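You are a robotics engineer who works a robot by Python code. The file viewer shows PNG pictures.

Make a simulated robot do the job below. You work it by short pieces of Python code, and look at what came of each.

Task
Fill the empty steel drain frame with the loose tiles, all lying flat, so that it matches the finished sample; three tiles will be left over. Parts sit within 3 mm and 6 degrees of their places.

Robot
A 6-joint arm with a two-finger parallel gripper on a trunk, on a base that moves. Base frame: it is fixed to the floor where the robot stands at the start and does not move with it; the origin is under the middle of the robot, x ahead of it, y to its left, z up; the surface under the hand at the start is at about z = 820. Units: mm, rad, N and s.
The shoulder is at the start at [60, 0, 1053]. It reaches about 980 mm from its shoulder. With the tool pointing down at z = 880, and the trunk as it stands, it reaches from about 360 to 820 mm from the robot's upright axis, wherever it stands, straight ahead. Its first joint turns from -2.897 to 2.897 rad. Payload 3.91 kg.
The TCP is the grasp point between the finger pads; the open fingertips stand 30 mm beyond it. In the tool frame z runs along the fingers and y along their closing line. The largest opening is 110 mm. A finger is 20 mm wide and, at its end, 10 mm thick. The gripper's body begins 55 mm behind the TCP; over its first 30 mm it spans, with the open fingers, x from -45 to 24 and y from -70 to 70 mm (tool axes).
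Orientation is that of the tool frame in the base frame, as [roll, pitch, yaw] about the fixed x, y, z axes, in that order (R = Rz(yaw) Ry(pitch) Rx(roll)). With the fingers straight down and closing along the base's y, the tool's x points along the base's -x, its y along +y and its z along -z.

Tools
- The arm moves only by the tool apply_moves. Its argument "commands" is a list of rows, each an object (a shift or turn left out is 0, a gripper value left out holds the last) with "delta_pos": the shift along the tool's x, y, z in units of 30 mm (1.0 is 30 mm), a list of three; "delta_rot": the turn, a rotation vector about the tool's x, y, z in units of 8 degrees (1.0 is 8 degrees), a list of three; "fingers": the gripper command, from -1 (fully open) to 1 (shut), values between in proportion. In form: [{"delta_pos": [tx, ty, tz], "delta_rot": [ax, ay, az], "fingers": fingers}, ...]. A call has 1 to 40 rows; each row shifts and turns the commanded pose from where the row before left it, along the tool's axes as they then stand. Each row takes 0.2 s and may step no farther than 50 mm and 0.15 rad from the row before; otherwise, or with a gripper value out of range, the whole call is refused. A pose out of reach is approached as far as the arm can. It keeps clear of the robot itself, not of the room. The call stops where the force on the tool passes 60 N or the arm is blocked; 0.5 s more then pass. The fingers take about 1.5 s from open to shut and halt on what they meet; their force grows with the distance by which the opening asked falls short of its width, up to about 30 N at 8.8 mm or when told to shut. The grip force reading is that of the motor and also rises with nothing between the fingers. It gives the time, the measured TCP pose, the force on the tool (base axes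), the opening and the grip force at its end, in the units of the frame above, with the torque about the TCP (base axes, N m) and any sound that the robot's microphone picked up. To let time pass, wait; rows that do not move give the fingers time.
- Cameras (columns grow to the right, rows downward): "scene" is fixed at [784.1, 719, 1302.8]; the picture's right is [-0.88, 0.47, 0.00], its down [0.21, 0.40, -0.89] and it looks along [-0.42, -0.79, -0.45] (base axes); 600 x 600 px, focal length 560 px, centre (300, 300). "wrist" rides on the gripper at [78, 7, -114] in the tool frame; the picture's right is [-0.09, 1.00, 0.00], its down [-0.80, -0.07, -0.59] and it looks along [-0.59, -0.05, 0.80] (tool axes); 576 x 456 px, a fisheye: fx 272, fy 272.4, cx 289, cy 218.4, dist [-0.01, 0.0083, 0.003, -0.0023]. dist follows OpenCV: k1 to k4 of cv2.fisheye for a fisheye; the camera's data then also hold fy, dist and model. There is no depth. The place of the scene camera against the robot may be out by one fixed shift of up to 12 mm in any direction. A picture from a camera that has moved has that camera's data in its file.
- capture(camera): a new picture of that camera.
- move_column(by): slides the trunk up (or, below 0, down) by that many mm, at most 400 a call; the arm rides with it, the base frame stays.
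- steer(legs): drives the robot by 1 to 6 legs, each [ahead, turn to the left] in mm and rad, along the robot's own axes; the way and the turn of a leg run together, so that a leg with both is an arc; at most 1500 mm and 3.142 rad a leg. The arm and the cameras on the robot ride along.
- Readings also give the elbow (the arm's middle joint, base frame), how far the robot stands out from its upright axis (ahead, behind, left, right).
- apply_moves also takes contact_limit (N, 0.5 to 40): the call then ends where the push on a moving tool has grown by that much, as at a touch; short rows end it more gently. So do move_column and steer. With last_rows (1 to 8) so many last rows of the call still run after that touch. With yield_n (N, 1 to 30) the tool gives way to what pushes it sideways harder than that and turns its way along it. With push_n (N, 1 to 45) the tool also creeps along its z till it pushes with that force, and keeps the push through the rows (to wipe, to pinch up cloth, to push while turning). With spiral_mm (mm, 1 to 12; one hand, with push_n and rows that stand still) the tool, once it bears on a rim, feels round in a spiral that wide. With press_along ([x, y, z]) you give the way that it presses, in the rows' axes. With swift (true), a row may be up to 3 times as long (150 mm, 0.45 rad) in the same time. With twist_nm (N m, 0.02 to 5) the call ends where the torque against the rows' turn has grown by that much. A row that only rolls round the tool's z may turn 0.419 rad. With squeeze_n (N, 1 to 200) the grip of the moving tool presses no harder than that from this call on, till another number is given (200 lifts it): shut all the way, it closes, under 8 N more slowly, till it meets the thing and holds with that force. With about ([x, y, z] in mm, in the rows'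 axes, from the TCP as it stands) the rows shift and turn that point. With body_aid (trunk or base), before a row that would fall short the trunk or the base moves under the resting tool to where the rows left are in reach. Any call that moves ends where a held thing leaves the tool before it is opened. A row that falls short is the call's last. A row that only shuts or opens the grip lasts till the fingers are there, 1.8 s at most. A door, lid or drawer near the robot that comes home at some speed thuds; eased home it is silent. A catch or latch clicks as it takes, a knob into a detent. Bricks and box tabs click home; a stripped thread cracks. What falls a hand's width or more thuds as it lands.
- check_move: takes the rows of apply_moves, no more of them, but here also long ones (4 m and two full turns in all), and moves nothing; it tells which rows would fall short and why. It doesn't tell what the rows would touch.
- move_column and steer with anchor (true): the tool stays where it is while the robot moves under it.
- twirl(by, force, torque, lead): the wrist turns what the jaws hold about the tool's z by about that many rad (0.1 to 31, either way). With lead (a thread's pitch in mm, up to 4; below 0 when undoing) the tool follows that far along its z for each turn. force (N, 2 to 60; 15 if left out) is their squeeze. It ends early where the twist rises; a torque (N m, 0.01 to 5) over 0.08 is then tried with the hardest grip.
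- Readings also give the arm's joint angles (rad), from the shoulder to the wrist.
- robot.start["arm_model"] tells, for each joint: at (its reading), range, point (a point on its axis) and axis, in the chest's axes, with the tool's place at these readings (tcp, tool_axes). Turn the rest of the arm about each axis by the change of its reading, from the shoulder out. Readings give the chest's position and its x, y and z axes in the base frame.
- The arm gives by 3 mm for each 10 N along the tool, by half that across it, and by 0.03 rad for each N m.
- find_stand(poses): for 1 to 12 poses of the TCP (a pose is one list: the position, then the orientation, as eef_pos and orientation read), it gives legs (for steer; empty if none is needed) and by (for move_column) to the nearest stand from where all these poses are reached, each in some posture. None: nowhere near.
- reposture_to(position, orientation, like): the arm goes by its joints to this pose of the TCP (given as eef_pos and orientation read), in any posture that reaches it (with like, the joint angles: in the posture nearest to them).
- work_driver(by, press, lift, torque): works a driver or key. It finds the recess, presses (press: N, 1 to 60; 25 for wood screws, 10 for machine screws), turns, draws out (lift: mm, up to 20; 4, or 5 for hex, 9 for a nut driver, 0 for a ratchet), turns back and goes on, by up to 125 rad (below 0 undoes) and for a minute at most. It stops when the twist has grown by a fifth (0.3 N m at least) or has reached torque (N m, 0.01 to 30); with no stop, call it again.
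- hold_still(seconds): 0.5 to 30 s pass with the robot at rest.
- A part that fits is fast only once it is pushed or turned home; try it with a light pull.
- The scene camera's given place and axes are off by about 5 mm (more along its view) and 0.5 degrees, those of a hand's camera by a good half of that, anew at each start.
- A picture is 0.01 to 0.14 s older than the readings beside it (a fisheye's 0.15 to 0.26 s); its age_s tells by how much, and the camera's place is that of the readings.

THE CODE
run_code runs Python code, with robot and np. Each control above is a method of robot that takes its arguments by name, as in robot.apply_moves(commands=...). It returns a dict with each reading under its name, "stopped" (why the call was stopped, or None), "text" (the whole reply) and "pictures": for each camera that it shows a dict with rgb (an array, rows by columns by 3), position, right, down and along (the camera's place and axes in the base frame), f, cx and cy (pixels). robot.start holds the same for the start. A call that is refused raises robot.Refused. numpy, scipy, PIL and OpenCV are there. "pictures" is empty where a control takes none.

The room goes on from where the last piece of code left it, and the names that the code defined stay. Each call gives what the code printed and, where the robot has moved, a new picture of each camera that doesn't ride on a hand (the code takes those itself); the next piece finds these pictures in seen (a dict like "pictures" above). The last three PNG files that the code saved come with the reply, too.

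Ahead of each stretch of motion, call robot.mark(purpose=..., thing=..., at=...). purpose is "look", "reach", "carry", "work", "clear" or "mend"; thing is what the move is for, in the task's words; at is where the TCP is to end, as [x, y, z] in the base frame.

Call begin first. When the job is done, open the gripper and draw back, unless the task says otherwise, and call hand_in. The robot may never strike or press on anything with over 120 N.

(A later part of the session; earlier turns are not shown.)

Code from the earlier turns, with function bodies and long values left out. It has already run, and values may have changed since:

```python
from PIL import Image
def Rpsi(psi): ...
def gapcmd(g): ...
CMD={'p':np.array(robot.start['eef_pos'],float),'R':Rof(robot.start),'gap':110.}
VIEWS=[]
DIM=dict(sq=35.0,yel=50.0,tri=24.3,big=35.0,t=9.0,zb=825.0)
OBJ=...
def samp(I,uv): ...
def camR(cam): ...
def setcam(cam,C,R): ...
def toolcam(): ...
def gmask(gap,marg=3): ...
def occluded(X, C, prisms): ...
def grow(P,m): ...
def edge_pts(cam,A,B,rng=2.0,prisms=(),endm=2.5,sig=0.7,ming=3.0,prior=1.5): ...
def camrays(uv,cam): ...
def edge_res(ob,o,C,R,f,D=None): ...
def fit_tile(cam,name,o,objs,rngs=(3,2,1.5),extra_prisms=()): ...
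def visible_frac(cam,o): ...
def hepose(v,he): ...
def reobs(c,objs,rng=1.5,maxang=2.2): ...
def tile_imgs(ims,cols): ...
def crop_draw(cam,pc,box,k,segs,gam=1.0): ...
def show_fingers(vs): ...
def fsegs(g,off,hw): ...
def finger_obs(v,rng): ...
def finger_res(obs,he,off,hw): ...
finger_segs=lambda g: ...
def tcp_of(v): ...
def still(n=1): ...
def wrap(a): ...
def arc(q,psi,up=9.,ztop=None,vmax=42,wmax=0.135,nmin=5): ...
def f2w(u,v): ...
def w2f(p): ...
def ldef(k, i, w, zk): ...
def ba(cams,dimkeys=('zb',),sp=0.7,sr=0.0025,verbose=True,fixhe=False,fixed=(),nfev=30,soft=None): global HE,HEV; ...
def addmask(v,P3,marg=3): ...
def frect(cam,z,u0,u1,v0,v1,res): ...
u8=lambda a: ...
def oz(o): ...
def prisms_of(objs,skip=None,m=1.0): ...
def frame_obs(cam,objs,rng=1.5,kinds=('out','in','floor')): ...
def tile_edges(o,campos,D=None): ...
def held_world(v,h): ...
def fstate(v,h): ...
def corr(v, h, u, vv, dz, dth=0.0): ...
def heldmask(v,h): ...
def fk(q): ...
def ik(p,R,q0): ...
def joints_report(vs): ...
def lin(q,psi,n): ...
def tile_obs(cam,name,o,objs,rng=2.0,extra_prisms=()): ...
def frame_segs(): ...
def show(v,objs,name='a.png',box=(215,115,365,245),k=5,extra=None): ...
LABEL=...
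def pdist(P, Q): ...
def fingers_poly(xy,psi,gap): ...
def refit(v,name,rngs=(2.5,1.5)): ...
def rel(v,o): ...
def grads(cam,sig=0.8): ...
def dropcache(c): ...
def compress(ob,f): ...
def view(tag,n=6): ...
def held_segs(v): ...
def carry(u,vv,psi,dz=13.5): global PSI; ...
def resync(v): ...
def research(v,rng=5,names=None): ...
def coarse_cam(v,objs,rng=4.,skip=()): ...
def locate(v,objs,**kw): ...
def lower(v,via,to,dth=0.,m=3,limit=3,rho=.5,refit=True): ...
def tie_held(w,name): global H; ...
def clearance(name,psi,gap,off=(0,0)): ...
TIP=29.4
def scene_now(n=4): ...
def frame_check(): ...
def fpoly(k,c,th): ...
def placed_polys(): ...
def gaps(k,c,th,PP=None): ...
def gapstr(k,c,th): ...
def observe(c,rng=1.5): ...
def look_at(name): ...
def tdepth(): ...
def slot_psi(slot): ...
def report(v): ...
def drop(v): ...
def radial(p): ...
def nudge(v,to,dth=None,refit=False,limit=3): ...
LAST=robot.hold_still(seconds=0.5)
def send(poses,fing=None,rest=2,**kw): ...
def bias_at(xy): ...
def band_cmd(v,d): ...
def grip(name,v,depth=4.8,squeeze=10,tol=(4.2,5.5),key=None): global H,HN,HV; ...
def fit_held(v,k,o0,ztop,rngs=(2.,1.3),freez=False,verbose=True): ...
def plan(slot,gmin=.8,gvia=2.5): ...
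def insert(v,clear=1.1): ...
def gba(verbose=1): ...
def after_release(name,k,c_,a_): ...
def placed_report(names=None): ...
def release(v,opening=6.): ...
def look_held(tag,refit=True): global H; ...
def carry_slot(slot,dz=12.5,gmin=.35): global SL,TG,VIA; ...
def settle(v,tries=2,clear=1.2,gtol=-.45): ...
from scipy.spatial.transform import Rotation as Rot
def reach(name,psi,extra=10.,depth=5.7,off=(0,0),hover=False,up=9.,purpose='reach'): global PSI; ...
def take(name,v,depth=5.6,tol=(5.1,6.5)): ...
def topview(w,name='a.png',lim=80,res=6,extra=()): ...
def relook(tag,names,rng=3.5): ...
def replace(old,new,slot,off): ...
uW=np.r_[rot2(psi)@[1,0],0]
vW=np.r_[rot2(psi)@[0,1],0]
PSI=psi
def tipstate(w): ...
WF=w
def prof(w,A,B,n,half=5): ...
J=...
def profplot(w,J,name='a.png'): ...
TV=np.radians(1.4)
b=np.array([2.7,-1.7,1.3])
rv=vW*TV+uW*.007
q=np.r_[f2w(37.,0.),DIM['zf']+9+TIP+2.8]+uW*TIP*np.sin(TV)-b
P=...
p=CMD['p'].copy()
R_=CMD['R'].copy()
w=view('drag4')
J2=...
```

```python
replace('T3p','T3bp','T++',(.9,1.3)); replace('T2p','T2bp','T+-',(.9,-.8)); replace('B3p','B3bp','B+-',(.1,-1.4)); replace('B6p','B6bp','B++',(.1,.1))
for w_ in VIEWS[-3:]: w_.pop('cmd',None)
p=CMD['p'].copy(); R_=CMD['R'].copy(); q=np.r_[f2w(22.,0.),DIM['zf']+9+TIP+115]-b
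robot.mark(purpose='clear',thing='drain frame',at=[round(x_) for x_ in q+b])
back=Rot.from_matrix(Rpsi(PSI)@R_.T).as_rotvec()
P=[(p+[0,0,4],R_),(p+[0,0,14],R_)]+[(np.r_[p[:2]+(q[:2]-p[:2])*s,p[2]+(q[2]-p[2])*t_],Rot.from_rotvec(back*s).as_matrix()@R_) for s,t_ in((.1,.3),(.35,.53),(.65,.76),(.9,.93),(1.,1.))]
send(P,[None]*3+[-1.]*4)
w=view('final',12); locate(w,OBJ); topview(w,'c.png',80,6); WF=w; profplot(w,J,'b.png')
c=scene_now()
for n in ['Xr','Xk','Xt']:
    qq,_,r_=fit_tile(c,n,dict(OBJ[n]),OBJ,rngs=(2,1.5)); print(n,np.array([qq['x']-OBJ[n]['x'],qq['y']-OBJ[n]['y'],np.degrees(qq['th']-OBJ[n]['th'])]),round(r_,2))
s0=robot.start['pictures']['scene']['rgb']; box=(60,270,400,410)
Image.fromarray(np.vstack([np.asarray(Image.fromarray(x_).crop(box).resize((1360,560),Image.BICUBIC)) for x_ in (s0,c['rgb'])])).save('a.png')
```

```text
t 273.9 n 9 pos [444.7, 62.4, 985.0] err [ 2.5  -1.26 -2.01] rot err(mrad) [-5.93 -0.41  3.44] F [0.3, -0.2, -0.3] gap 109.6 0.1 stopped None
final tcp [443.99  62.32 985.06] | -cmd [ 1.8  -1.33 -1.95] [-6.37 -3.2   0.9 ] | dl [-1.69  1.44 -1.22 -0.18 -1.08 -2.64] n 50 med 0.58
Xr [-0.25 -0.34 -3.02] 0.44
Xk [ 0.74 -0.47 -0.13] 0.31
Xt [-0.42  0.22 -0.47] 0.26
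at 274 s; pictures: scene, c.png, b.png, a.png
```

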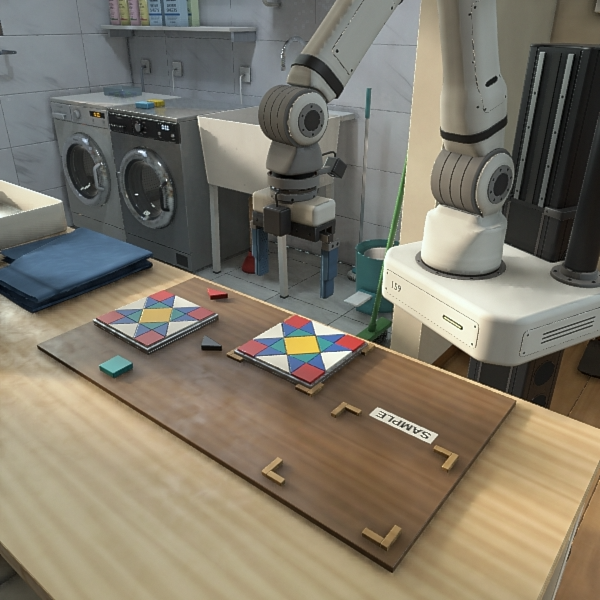

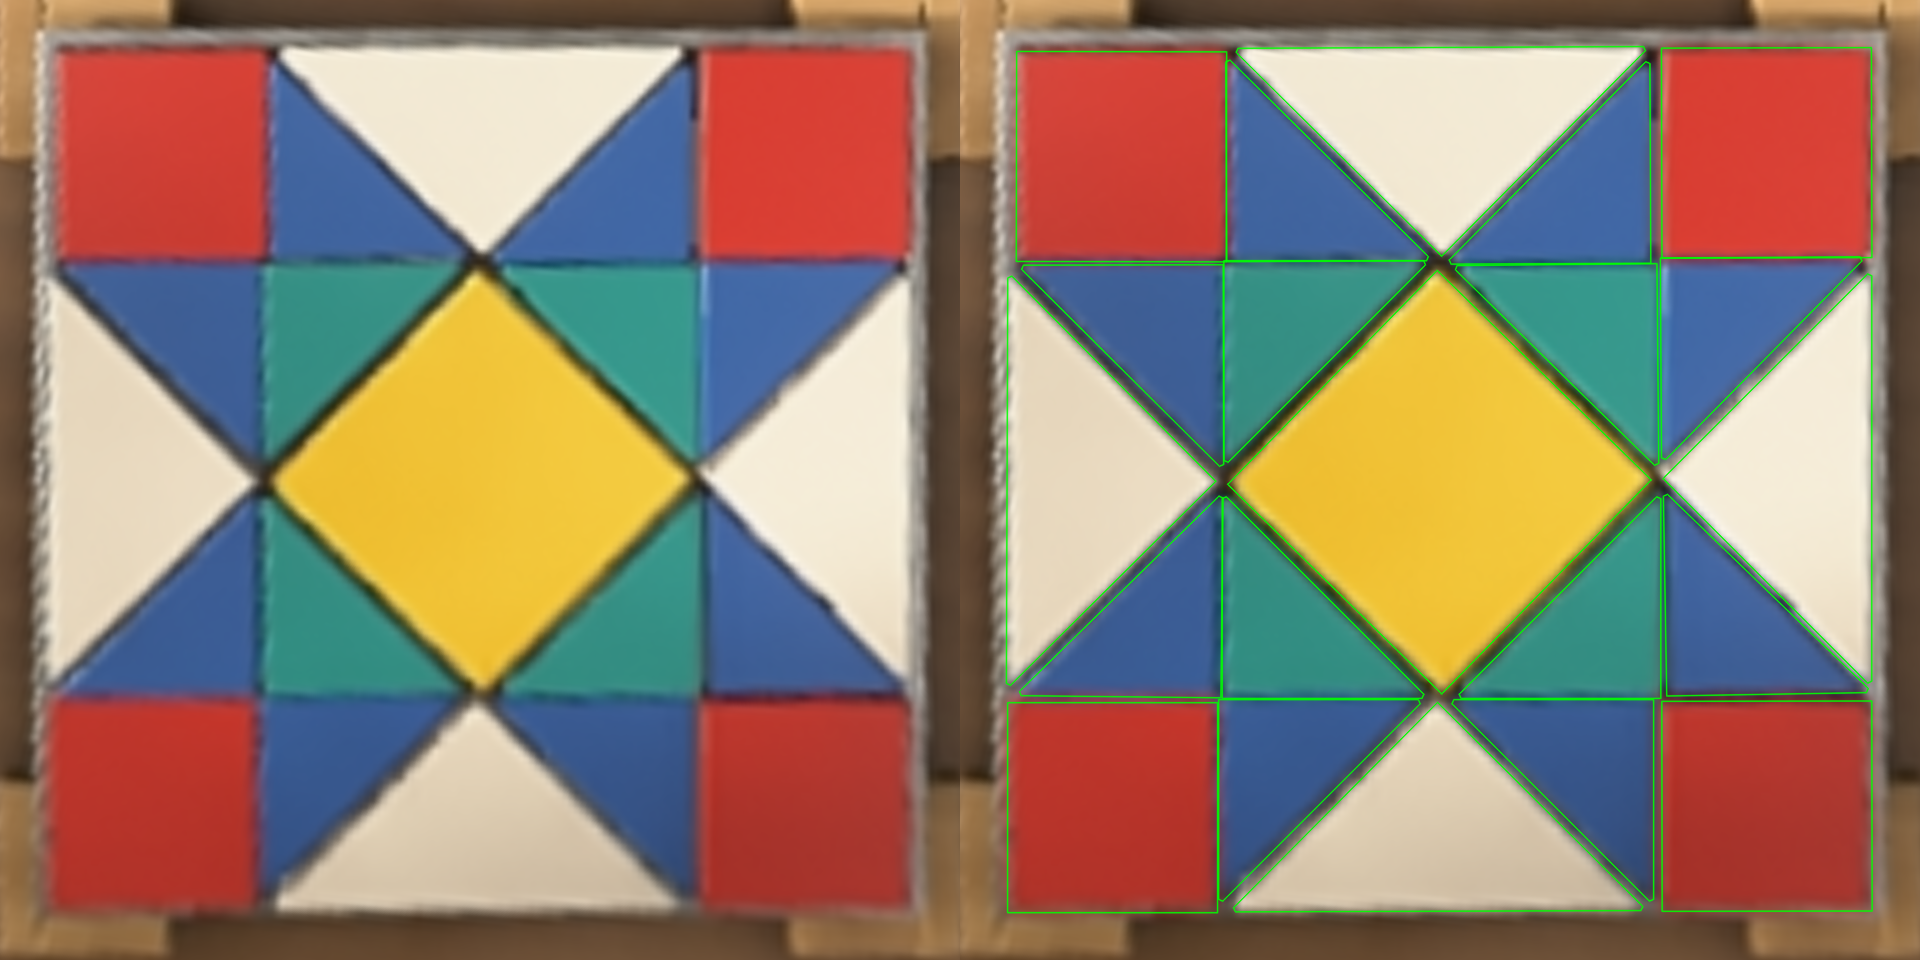

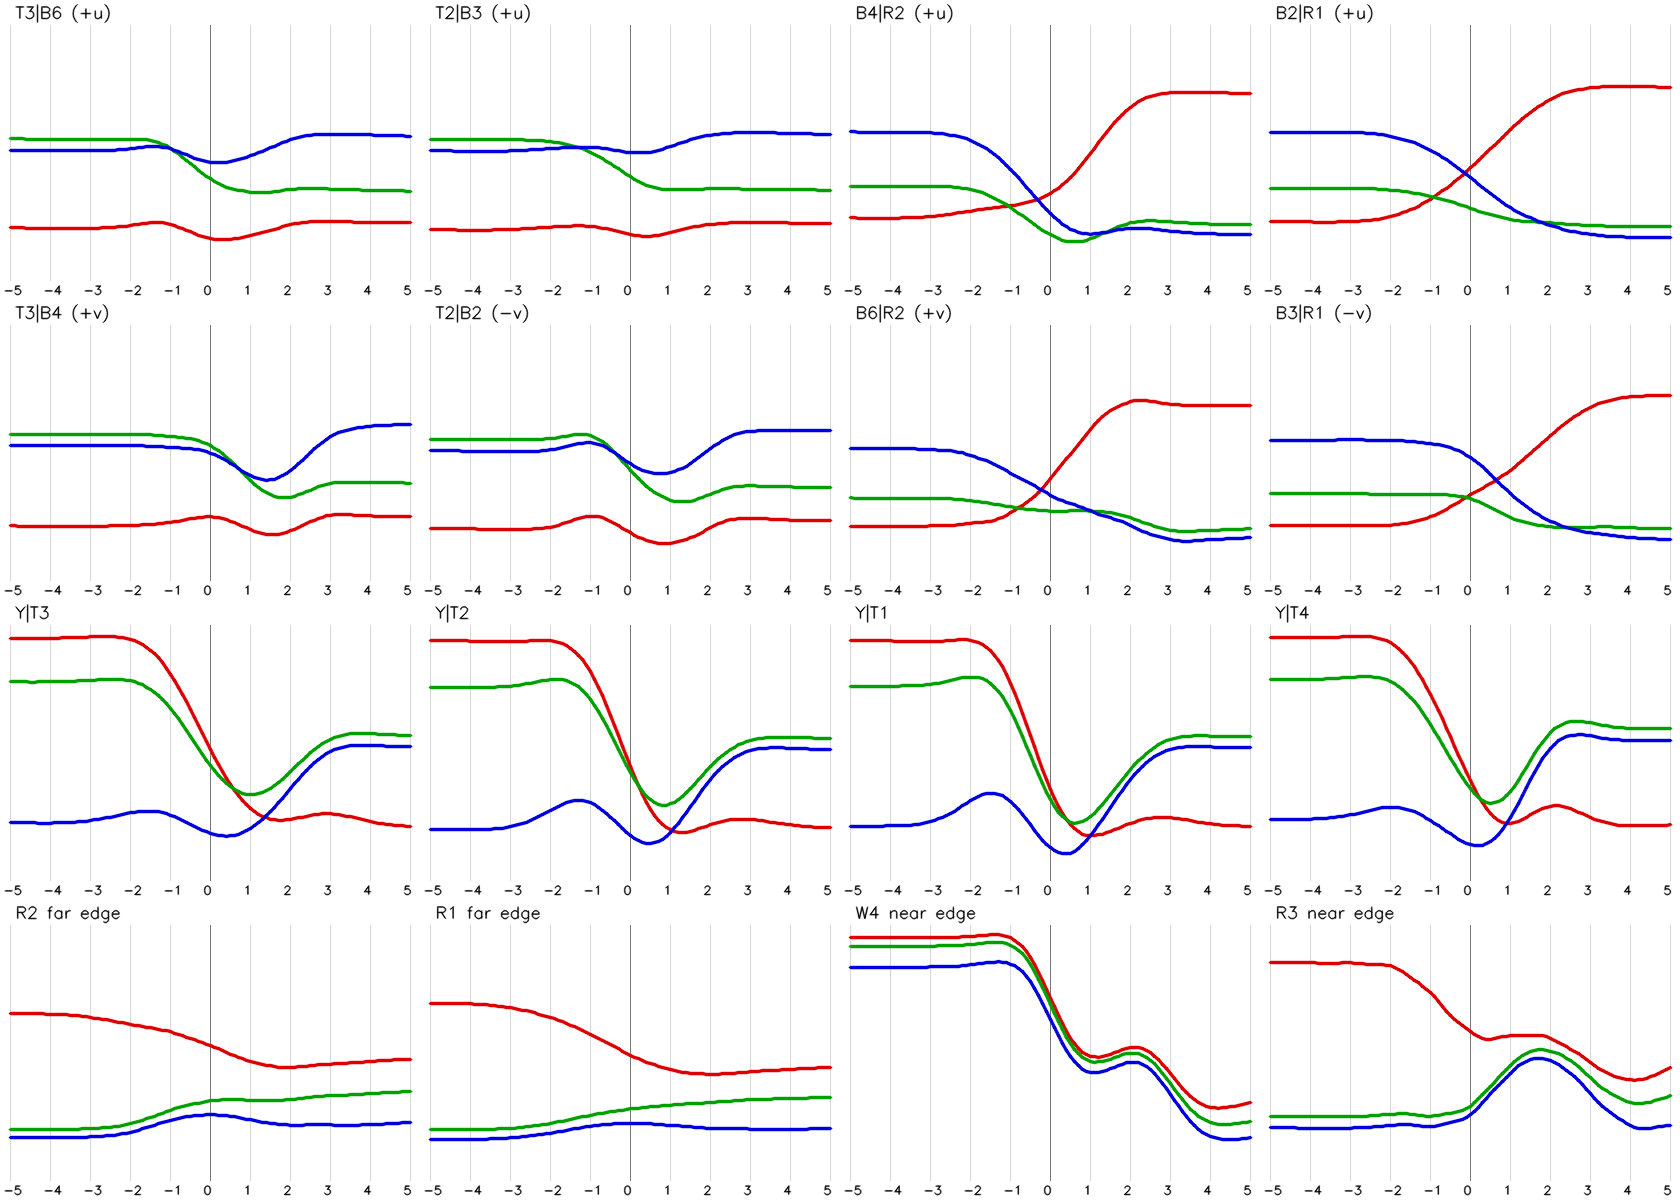

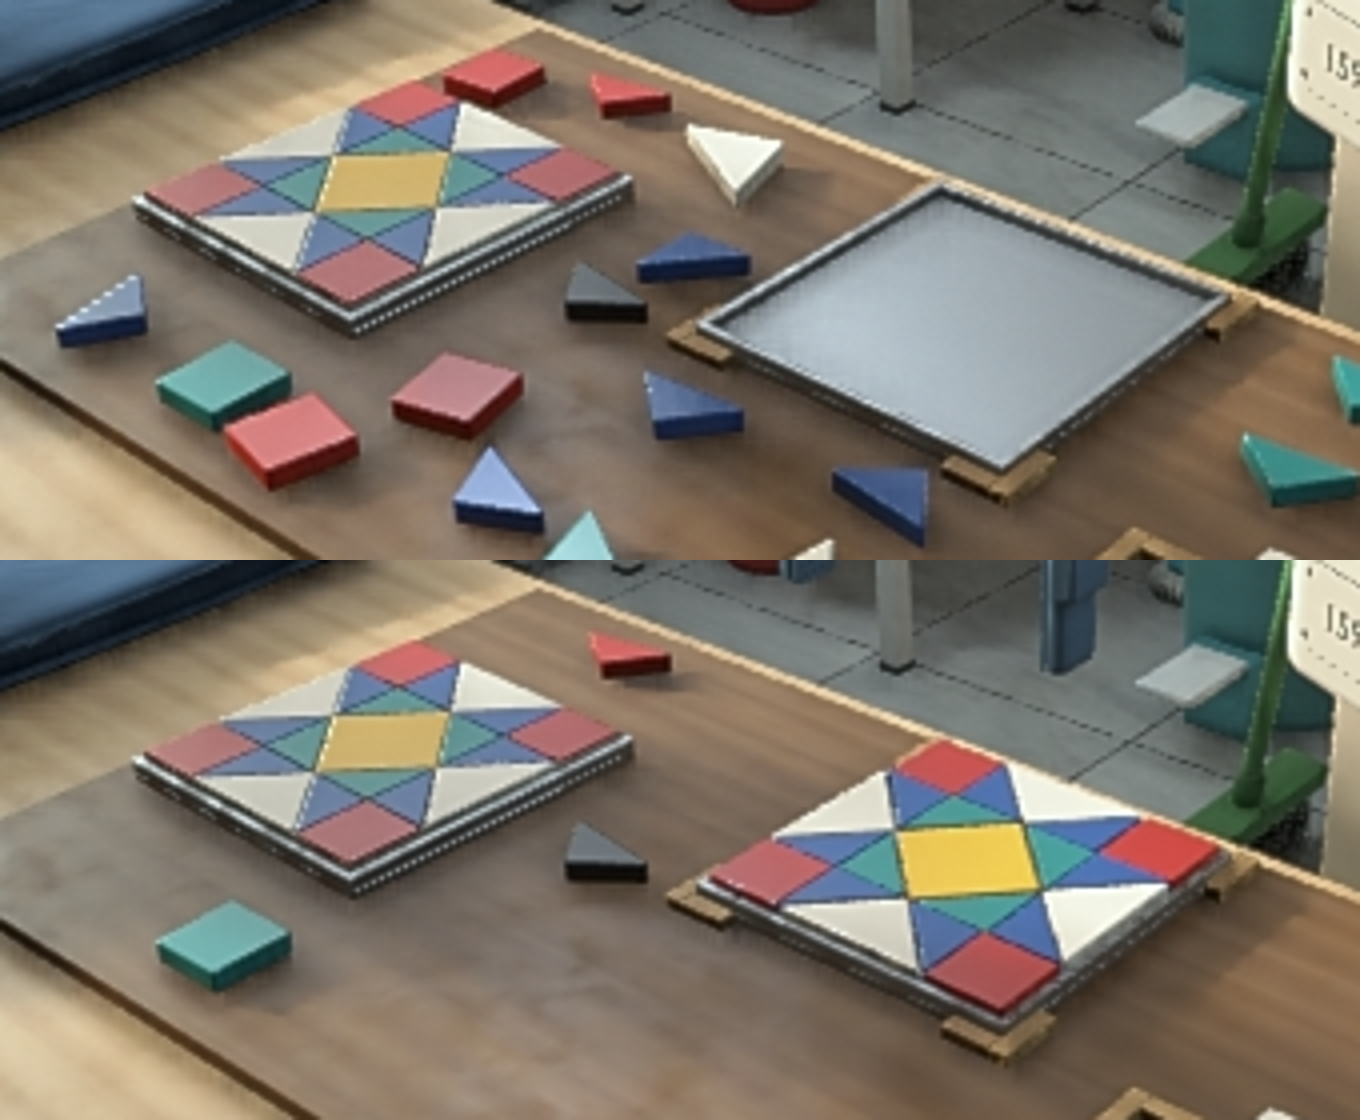

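Request:
hand_in()

```text
Handed in.
```

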